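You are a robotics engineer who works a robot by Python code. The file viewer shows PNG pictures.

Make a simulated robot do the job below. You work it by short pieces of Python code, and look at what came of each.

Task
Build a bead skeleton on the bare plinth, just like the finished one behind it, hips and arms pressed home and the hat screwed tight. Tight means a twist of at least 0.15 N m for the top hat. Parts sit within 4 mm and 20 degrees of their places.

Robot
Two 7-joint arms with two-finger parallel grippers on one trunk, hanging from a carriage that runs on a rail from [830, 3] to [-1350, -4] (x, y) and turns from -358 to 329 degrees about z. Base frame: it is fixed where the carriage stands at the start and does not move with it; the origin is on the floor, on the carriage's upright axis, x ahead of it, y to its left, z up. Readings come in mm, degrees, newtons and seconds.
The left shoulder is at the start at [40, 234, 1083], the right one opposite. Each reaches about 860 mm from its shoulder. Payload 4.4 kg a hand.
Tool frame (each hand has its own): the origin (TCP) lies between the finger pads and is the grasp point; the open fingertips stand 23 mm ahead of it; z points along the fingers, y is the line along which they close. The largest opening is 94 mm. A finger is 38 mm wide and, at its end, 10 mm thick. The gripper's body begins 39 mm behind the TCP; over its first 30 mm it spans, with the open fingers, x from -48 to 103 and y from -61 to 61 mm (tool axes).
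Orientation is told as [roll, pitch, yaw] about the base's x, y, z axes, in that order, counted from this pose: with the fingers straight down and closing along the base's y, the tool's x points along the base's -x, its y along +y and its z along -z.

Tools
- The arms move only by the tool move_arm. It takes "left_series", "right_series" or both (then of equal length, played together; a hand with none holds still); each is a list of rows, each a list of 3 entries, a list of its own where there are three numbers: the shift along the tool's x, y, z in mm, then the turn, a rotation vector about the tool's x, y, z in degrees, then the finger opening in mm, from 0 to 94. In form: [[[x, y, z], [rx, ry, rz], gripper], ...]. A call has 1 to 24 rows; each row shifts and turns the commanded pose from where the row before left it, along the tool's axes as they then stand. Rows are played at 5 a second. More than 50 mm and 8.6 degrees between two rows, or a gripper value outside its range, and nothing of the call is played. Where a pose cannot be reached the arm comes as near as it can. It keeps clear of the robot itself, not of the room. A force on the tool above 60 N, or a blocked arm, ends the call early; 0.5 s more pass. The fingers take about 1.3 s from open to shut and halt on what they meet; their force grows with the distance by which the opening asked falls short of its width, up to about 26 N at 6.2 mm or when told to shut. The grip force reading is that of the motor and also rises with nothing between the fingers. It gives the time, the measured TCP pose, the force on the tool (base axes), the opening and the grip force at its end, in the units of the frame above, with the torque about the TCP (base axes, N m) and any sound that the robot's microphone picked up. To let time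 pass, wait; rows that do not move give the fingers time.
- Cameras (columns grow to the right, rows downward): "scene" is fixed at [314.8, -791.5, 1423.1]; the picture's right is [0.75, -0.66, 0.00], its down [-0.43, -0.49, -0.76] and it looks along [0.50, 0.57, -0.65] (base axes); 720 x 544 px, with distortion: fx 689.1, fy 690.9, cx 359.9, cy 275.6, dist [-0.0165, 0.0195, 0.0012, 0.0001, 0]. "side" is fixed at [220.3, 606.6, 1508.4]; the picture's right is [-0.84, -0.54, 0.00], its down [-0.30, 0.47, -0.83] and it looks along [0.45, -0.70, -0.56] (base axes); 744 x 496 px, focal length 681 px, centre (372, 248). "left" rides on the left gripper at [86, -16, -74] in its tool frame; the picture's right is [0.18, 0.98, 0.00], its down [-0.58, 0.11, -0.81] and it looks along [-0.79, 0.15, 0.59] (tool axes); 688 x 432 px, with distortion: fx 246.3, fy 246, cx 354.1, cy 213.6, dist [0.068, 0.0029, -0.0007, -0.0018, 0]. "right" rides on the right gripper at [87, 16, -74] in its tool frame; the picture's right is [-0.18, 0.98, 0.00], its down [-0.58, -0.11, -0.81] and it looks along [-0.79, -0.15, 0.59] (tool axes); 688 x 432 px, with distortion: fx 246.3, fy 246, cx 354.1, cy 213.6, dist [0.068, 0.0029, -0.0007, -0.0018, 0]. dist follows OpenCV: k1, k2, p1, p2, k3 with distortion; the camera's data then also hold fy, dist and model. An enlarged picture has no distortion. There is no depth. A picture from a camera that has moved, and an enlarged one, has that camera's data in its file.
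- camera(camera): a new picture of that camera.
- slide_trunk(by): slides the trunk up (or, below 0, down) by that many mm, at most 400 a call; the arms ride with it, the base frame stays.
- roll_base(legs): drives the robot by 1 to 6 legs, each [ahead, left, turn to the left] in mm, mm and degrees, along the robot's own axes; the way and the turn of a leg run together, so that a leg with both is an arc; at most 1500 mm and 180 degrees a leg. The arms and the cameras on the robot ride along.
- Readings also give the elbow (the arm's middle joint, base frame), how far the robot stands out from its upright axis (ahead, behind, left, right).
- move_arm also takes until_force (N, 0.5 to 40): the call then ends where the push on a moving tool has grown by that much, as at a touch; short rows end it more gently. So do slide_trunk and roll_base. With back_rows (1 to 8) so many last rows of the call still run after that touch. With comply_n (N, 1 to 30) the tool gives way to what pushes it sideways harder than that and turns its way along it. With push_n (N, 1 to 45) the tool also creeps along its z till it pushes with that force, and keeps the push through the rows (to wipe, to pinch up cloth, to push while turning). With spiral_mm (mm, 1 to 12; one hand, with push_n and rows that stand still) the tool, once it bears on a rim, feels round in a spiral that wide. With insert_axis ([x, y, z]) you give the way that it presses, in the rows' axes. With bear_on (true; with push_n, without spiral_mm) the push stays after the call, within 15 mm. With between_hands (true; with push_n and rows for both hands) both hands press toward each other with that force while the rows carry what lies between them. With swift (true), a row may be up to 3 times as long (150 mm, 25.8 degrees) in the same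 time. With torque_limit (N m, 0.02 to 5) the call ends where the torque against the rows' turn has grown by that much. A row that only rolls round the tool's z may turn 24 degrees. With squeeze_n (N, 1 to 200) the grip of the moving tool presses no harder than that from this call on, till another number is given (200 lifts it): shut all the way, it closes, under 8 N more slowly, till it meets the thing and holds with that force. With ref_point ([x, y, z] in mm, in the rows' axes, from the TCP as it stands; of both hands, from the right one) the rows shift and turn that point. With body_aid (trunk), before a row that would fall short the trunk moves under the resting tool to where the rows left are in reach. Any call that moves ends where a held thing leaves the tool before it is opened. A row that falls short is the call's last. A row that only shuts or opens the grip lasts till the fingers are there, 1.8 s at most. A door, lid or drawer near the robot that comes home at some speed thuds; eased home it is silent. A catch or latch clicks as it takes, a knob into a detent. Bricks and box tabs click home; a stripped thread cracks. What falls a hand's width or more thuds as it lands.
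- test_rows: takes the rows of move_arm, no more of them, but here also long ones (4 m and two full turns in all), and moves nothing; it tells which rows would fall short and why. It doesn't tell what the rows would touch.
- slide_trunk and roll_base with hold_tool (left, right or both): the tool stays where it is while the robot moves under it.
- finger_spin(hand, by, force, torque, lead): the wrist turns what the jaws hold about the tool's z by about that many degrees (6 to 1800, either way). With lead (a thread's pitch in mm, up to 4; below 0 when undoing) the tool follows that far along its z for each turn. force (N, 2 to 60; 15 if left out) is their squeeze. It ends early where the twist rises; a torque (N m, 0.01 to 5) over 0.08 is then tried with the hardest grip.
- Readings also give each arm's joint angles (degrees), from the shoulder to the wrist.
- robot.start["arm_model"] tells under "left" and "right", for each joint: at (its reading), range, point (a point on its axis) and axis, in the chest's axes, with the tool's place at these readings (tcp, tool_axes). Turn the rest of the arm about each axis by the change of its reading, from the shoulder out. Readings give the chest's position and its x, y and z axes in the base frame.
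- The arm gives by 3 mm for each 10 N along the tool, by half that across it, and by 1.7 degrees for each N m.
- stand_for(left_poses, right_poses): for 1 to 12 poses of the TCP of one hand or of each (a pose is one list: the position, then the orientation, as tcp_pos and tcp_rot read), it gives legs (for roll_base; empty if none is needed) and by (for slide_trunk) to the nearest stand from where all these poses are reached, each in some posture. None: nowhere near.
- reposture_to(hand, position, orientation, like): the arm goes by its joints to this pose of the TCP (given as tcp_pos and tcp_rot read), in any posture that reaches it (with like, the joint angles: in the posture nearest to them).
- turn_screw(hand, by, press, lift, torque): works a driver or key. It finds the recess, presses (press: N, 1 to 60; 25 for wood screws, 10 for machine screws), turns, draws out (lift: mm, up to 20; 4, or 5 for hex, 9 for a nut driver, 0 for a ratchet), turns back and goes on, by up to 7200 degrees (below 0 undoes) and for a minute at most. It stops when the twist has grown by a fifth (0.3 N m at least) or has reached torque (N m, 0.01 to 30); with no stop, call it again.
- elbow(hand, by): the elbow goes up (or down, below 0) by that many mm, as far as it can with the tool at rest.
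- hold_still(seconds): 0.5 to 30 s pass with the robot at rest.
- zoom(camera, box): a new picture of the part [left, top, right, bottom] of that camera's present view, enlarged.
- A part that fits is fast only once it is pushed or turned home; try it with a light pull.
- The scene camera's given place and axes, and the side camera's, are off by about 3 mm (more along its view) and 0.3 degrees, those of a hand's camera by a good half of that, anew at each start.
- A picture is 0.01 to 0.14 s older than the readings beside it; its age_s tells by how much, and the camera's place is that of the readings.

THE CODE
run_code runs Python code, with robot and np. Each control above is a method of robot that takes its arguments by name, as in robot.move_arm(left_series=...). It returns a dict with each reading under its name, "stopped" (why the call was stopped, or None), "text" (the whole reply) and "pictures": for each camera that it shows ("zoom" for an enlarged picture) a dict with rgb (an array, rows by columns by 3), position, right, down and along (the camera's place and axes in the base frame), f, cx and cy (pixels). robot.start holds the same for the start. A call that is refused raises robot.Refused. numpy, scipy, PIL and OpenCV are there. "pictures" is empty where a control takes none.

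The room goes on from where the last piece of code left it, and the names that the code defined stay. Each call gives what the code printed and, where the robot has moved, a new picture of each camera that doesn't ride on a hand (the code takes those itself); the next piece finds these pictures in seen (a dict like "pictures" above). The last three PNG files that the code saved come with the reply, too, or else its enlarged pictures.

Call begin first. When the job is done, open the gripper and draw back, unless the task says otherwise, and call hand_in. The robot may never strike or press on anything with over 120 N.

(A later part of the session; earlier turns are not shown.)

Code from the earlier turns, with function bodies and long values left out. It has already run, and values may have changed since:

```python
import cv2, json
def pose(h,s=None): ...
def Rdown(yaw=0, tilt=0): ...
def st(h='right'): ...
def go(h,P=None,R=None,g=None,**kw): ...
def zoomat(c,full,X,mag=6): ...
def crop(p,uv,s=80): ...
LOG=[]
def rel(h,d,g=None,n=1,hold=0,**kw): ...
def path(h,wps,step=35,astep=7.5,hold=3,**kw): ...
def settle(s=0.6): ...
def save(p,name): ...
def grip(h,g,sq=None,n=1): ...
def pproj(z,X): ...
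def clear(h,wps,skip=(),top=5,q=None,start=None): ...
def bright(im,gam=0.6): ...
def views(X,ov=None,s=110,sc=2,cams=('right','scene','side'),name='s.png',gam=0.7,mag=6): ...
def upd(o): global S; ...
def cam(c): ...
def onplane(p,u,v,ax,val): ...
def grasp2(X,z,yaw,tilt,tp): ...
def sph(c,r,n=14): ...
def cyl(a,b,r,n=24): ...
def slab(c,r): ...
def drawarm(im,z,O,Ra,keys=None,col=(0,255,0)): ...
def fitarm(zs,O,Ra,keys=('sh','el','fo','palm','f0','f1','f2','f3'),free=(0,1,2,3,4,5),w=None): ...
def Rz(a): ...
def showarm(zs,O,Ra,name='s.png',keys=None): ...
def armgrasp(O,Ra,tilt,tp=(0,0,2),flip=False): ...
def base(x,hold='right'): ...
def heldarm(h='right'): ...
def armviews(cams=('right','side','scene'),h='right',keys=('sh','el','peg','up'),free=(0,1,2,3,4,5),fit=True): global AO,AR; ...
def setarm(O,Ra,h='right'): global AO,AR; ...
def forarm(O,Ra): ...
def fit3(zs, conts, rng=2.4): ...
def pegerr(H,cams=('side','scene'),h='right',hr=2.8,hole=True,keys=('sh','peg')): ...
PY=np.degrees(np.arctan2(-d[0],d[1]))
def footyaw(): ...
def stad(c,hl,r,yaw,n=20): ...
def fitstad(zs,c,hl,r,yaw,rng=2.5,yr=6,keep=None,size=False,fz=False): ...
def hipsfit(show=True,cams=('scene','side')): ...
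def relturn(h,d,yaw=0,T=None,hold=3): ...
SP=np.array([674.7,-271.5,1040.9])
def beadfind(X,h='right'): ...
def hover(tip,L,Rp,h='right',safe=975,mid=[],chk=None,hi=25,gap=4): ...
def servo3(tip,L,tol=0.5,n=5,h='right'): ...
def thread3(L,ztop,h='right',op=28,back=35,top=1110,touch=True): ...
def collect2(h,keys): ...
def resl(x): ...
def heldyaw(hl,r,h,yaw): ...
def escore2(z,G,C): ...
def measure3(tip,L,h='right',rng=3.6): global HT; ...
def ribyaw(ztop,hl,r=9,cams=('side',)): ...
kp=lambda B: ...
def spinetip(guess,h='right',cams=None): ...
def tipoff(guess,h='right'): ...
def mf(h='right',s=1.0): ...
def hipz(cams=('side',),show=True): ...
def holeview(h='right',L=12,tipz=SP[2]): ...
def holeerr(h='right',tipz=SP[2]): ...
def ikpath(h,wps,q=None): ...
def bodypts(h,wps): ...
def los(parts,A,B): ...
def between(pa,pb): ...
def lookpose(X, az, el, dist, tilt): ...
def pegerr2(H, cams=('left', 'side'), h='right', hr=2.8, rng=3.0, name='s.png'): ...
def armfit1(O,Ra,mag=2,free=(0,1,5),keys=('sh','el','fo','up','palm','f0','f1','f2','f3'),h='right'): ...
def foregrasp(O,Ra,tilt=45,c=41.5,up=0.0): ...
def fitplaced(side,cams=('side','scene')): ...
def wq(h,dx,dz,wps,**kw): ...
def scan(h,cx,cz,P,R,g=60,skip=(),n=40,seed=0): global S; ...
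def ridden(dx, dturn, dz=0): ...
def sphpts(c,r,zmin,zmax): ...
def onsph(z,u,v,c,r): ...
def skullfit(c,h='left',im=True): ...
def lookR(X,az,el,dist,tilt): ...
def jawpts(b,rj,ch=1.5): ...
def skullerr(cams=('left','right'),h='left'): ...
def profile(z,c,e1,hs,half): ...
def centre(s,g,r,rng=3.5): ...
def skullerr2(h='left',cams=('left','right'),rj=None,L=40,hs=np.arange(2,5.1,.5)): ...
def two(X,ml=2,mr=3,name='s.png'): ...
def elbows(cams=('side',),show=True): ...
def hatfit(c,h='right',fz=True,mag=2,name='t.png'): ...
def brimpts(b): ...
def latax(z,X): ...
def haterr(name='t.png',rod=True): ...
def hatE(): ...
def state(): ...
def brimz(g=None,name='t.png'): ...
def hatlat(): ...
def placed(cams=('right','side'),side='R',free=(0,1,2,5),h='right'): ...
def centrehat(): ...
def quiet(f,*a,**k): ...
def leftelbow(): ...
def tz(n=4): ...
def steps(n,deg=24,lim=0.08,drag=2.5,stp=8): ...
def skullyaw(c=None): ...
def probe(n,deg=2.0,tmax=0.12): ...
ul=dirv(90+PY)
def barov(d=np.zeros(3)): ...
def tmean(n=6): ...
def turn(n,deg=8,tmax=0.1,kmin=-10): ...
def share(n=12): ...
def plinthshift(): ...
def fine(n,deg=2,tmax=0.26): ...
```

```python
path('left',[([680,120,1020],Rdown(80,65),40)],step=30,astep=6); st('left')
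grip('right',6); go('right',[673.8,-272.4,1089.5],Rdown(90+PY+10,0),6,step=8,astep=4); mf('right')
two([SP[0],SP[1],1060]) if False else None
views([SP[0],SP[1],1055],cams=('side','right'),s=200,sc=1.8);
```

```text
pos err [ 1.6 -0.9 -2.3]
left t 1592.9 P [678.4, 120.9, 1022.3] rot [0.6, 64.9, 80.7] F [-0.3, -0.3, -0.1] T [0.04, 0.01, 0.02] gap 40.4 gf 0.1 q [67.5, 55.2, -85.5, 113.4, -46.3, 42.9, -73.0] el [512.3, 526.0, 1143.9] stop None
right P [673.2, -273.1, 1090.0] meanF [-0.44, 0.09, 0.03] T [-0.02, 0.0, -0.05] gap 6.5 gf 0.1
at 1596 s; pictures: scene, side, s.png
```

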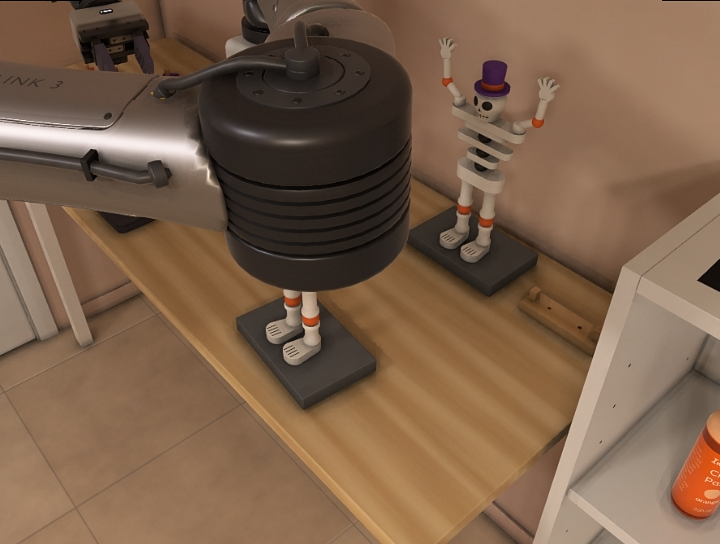

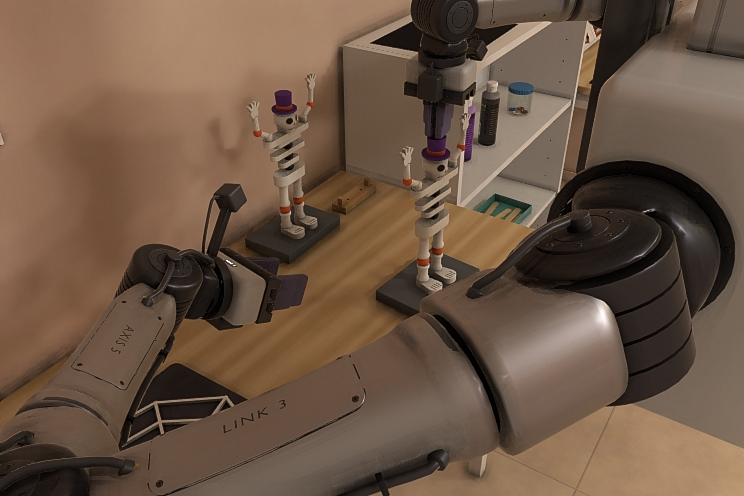

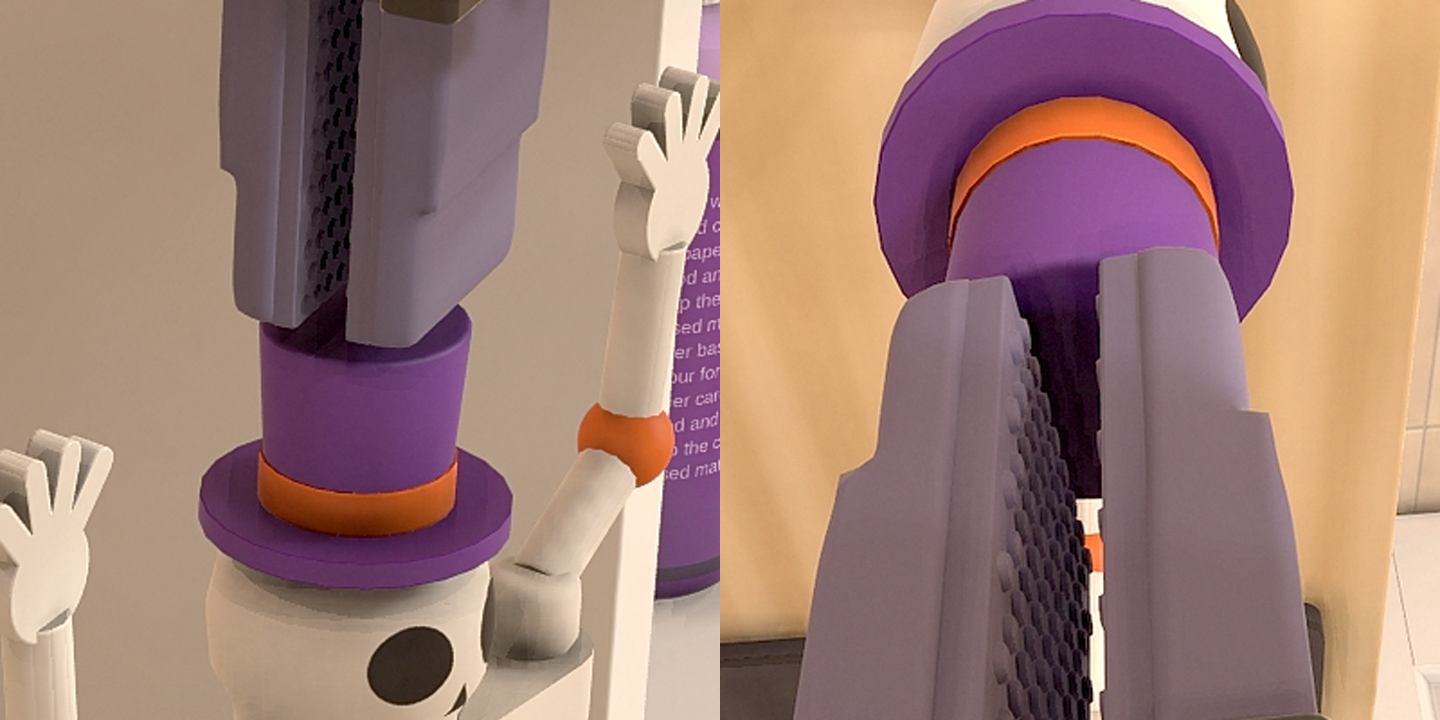

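```python
rel('right',[0,0,-12],n=12,until_force=6); mf('right',0.5); hipz()
```

```text
>> heard: snap
STOPPED stopped in row 8 (right hand): t
right P [672.7, -270.9, 1085.5] meanF [0.21, 0.49, 0.44] T [-0.02, 0.0, 0.02] gap 6.5 gf 0.1
hips top [ 674.47 -271.72  913.75] 0.28778841211692013
at 1599 s; pictures: scene, side, h.png
```

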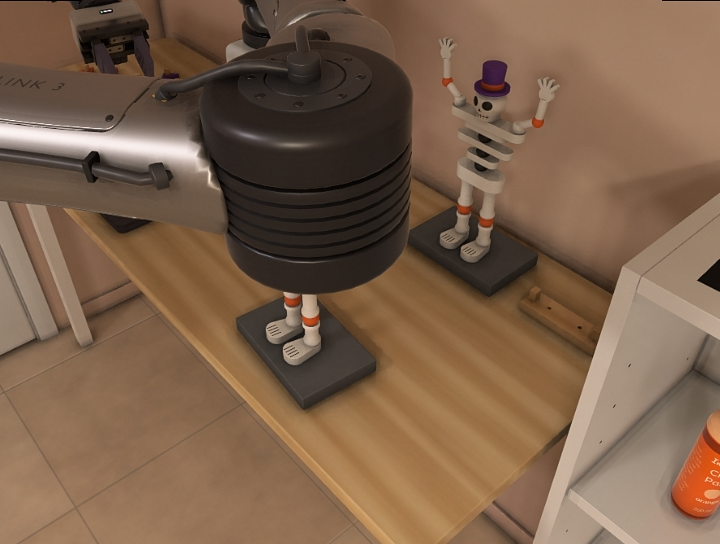

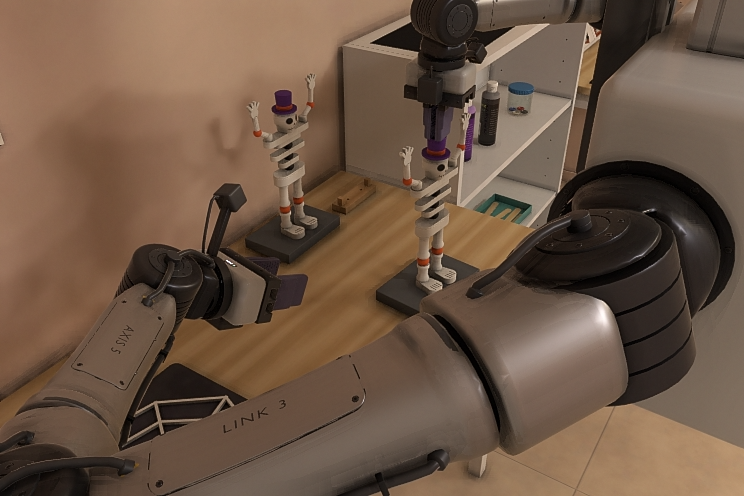

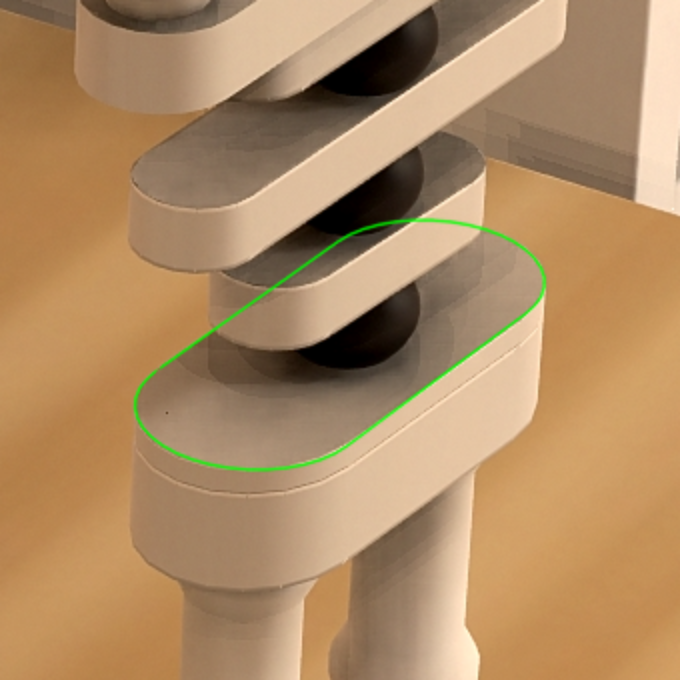

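```python
rel('right',[0,0,6],n=3); rel('right',[0,0,60],n=3,hold=2); st('right'); hipz()
import re
for t in LOG:
    for l in t.split('\n'):
        if 'heard' in l:
            m=re.search(r'time[^\d]*([\d.]+)',t); print(m.group(1) if m else '?',l)
```

```text
right t 1600.9 P [673.6, -270.6, 1149.6] rot [0.1, -0.2, 95.0] F [1.2, 0.3, -1.0] T [0.0, 0.02, -0.01] gap 6.5 gf 0.1 q [97.4, 60.2, -84.6, 122.5, 99.7, -97.9, -31.7] el [503.2, -543.0, 1263.0] stop None
hips top [ 674.37 -271.72  913.9 ] 0.2879603860821984
534.6 heard: snap
706.5 heard: pop
731.0 heard: snap
818.4 heard: pop
828.9 heard: snap
854.6 heard: pop
864.6 heard: snap
985.7 heard: snap
1056.8 heard: snap
1129.7 heard: pop
1151.1 heard: snap
1205.6 heard: pop
1598.4 heard: snap
at 1601 s; pictures: scene, side, h.png
```

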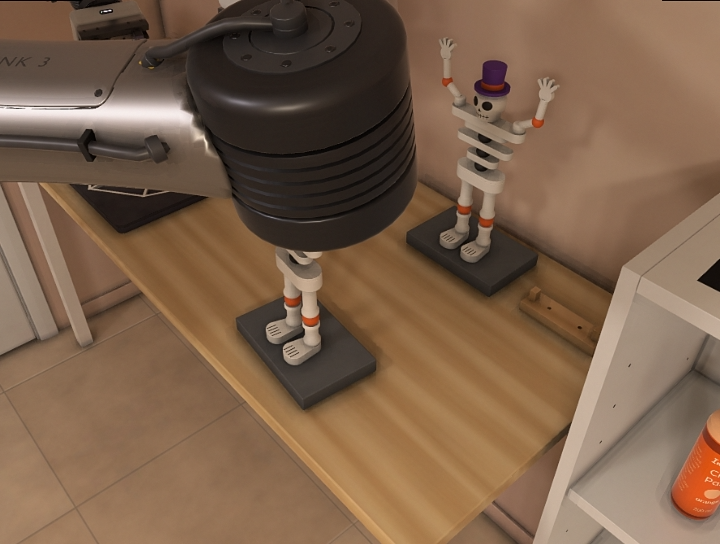

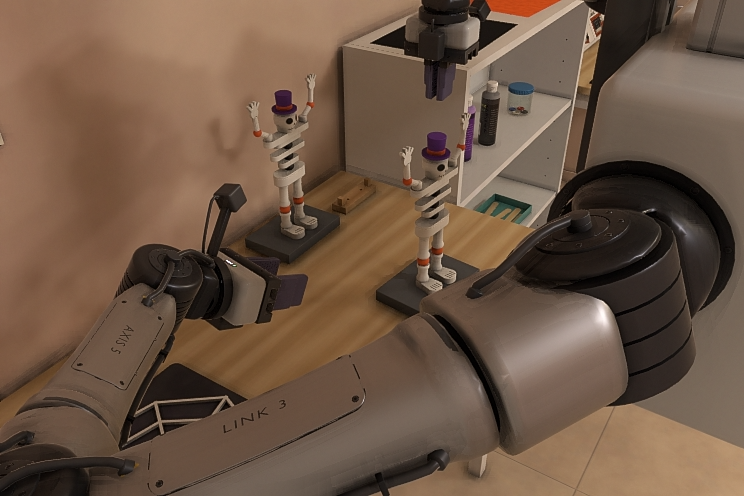

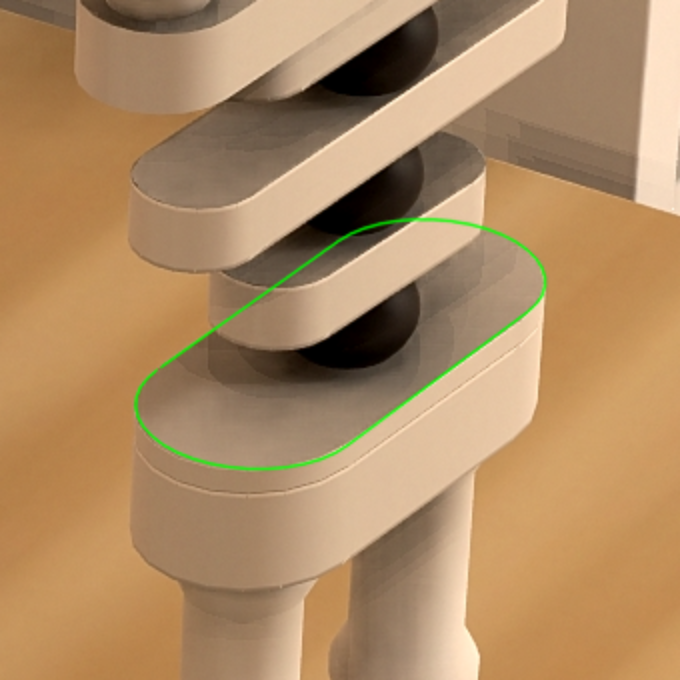

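```python
rel('right',[0,0,25],n=2,hold=2); grip('right',70); grip('left',70)
clear('right',[(pose('right')[0]+[-1,0,0],None,70)],top=4); clear('left',[(pose('left')[0]+[-1,0,0],None,70)],top=4)
o=upd(robot.roll_base(legs=[[-240,0,0]])); print(o['stopped']); st('right'); st('left')
```

```text
ikerr 0.0 q [ 100.   60.  -83.  121.  103. -101.  -32.] el [ 500. -543. 1272.] [('finger/armL', 86), ('finger/armR', 87), ('finger/hat3', 93), ('finger/spine2', 117)]
ikerr 0.0 q [ 68.  55. -85. 114. -46.  43. -73.] el [ 511.  524. 1143.] [('finger/web', 217), ('body/web', 222), ('finger/table', 235), ('body/table', 240)]
None
right t 1606.3 P [431.0, -273.4, 1175.4] rot [0.1, -0.1, 94.8] F [0.3, -0.6, -0.3] T [0.0, 0.03, 0.04] gap 70.3 gf 0.0 q [99.6, 59.8, -82.7, 121.3, 102.5, -100.7, -31.8] el [259.1, -543.8, 1272.1] stop None
left t 1606.3 P [438.0, 118.6, 1020.7] rot [0.6, 64.9, 80.7] F [-0.3, -0.3, -0.4] T [-0.01, -0.01, -0.04] gap 70.8 gf 0.1 q [67.5, 55.2, -85.4, 113.4, -46.3, 42.9, -73.0] el [273.0, 522.2, 1143.0] stop None
at 1606 s; pictures: scene, side
```

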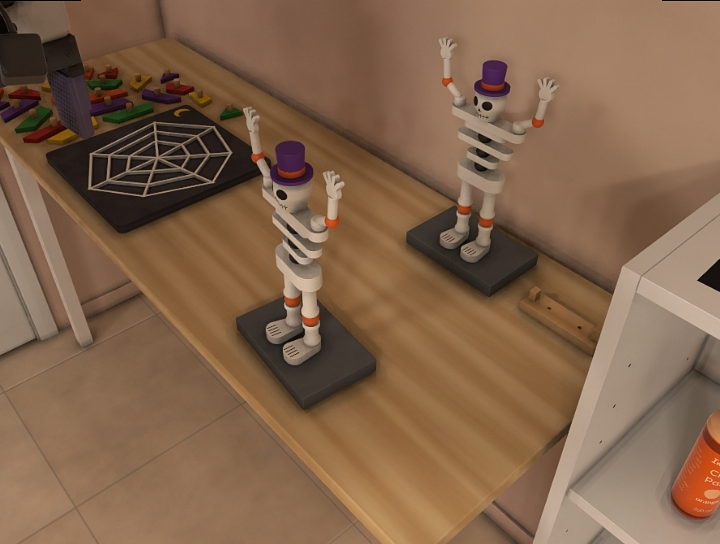

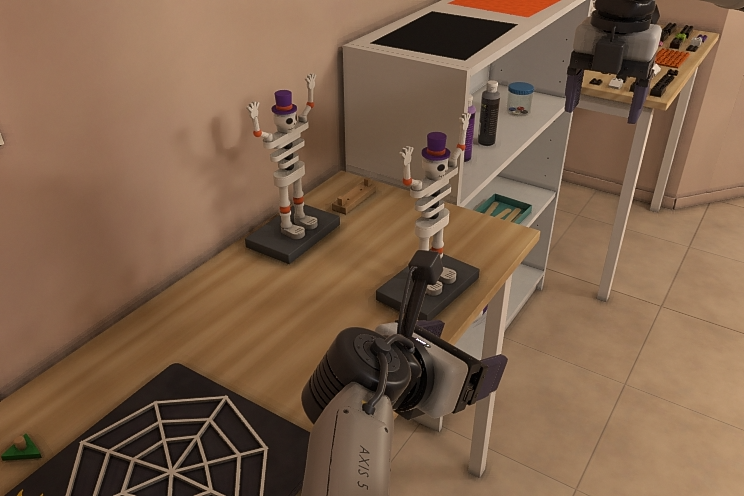

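```python
rel('left',[-40,120,0],n=5,hold=3); st('left')
robot.hold_still(seconds=10); settle(0.5)
print('bar',leftelbow()); skullyaw(); hipz()
try: print('elbows',elbows())
except Exception as e: print(e)
ims=[]
for c,m in (('scene',1.7),('side',1.9)):
    for X in ([SP[0],SP[1],915.],[988,-279,915.]):
        row=[]
        for dz in (85,-85):
            Xc=np.array(X)+[0,0,dz]; z=zoomat(c,cam(c),Xc,4); uv=pproj(z,Xc); dist=np.linalg.norm(Xc-z['position']); s=int(z['f']*88/dist)
            row.append(cv2.resize(bright(crop(z,uv,s),.75),(440,440),interpolation=cv2.INTER_CUBIC))
        ims.append(np.vstack(row))
save(np.hstack(ims),'cmp.png')
```

```text
left t 1608.1 P [397.3, 237.8, 1023.4] rot [0.5, 64.9, 80.6] F [-0.1, 0.1, 0.0] T [-0.04, -0.01, -0.02] gap 70.8 gf 0.2 q [60.7, 72.6, -79.8, 115.8, -38.0, 54.1, -86.8] el [175.5, 583.3, 1165.2] stop None
bar 0.3030552587503163
eye [126.91 160.4 ] skull yaw off -3.0
hips top [ 674.32 -271.72  914.  ] 0.29376137562926824
elbow off [-0.4  0.  -1.3]
elbow off [ 0.25  0.   -2.2 ]
bar yaw off 0.24  tilt 0.34
elbows 0.243069430978327
at 1619 s; pictures: scene, side, h.png, e.png, cmp.png
```

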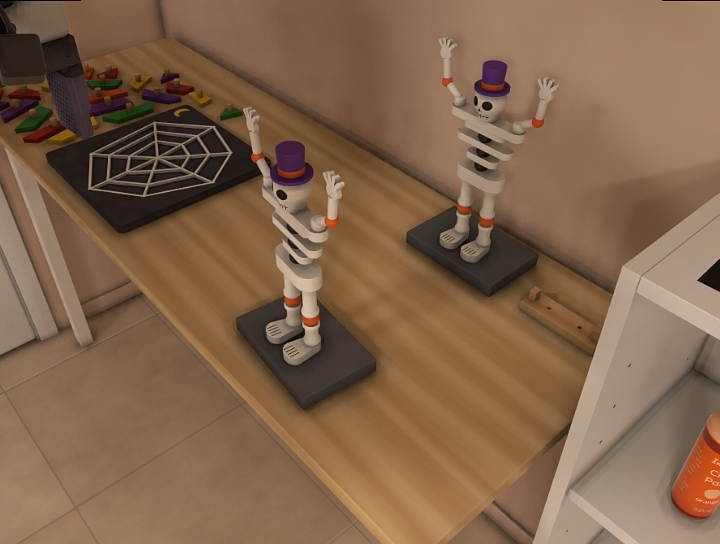

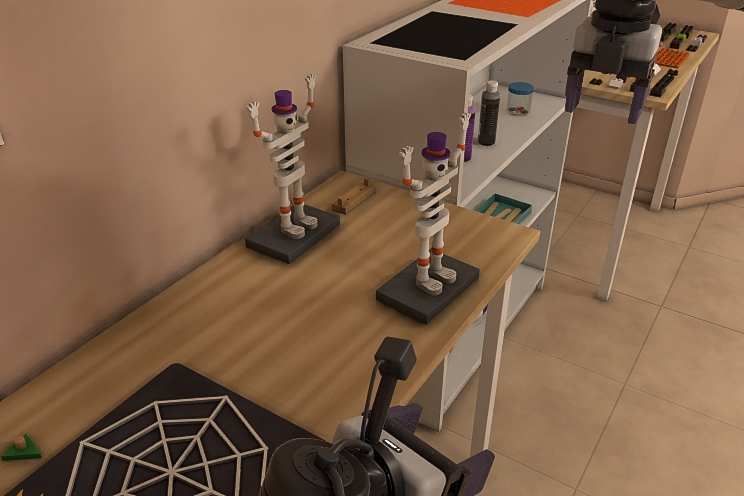

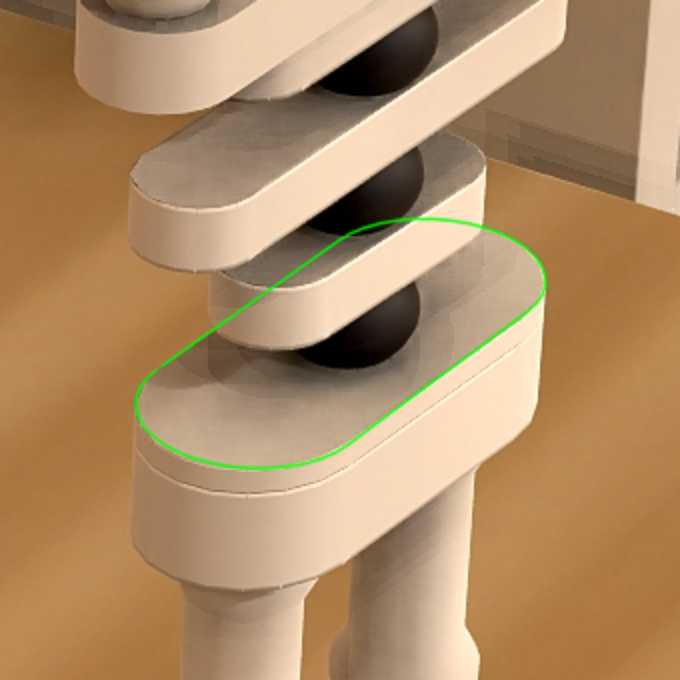

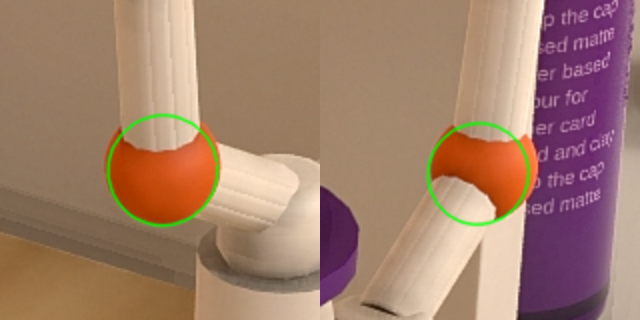

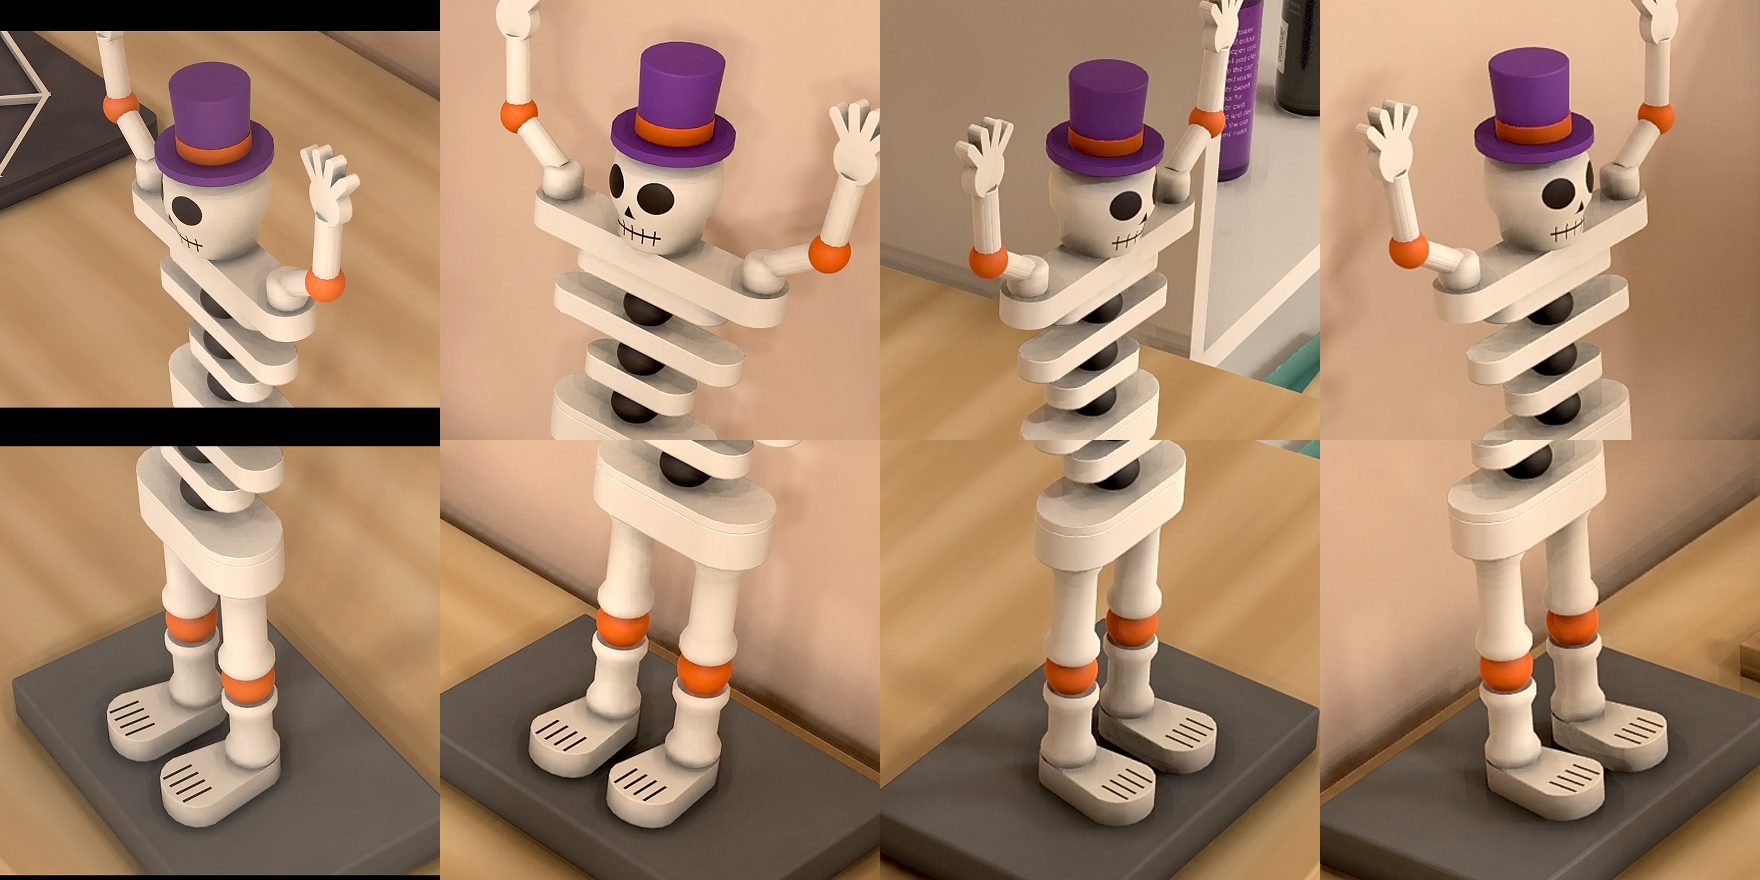

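```python
upd(robot.hold_still(seconds=20))
print('bar',leftelbow()); skullyaw(); hipz()
for zt,hl in ((958,47),(936,30)):
    try: ribyaw(zt,hl,cams=('side','scene'))
    except Exception as e: print(e)
st('right'); st('left')
```

```text
bar 0.3030552587503163
eye [127.06 160.24] skull yaw off -3.0
hips top [ 674.37 -271.72  913.9 ] 0.2931232478820305
centre off [ 0.3   0.94 -0.4 ] yaw off -0.5811168364185413
centre off [ 2.72 -1.22  0.3 ] yaw off -0.977702506790262
right t 1638.6 P [430.7, -273.4, 1175.5] rot [0.1, -0.1, 94.8] F [-0.4, 0.4, -0.5] T [0.0, 0.06, 0.02] gap 70.3 gf 0.1 q [99.6, 59.8, -82.7, 121.4, 102.5, -100.7, -31.8] el [256.6, -544.7, 1272.5] stop None
left t 1638.6 P [397.3, 237.7, 1023.5] rot [0.6, 64.9, 80.6] F [-0.6, -0.4, -0.7] T [-0.01, 0.01, 0.0] gap 70.8 gf 0.1 q [60.7, 72.6, -79.8, 115.8, -38.0, 54.1, -86.8] el [174.9, 580.1, 1167.5] stop None
at 1639 s; pictures: scene, side, h.png, s.png
```

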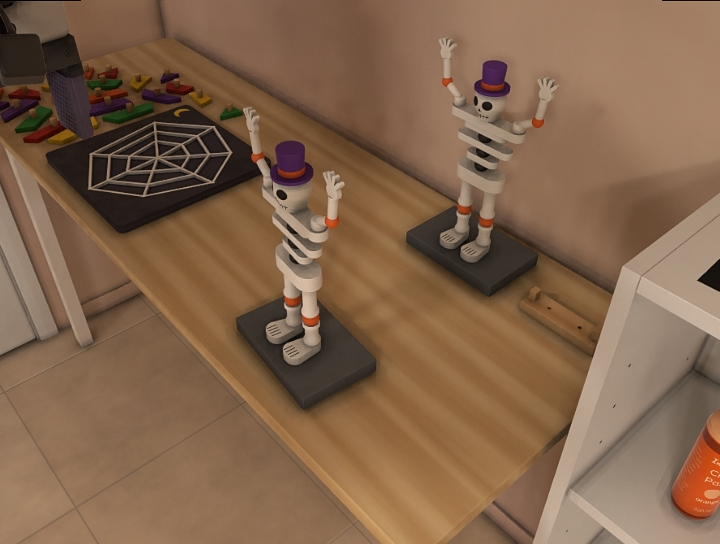

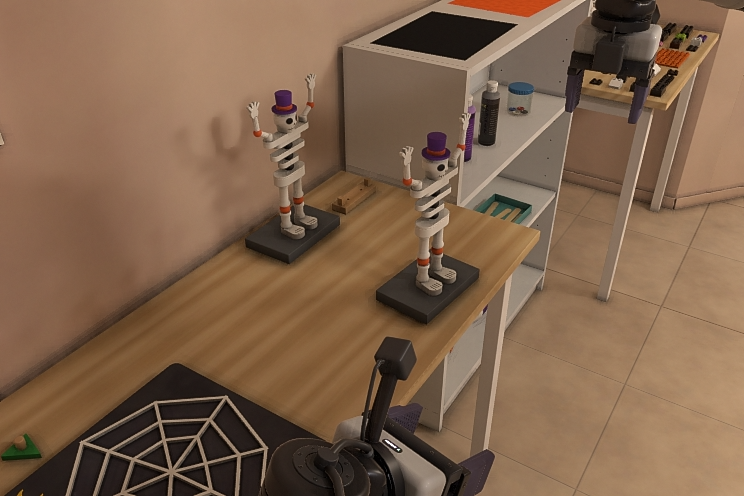

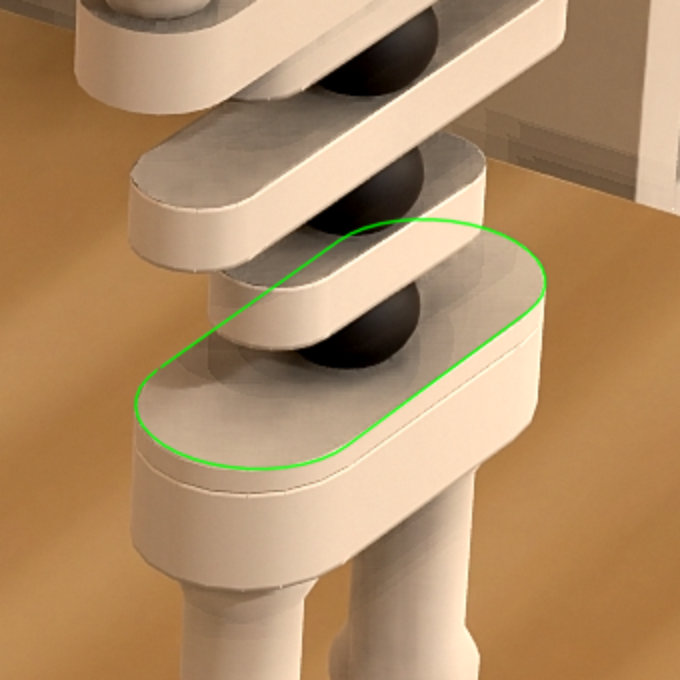

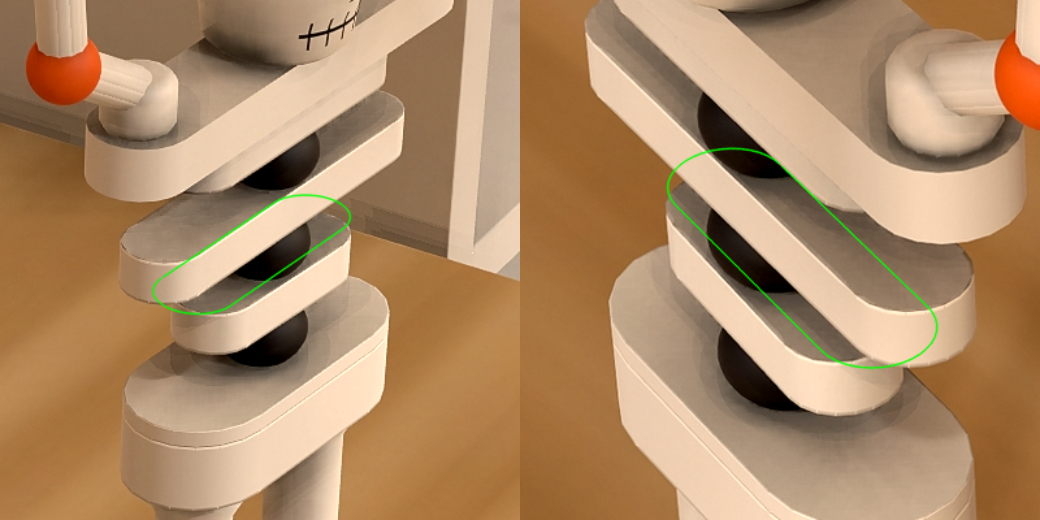

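Request:
hand_in()

```text
Handed in.
```

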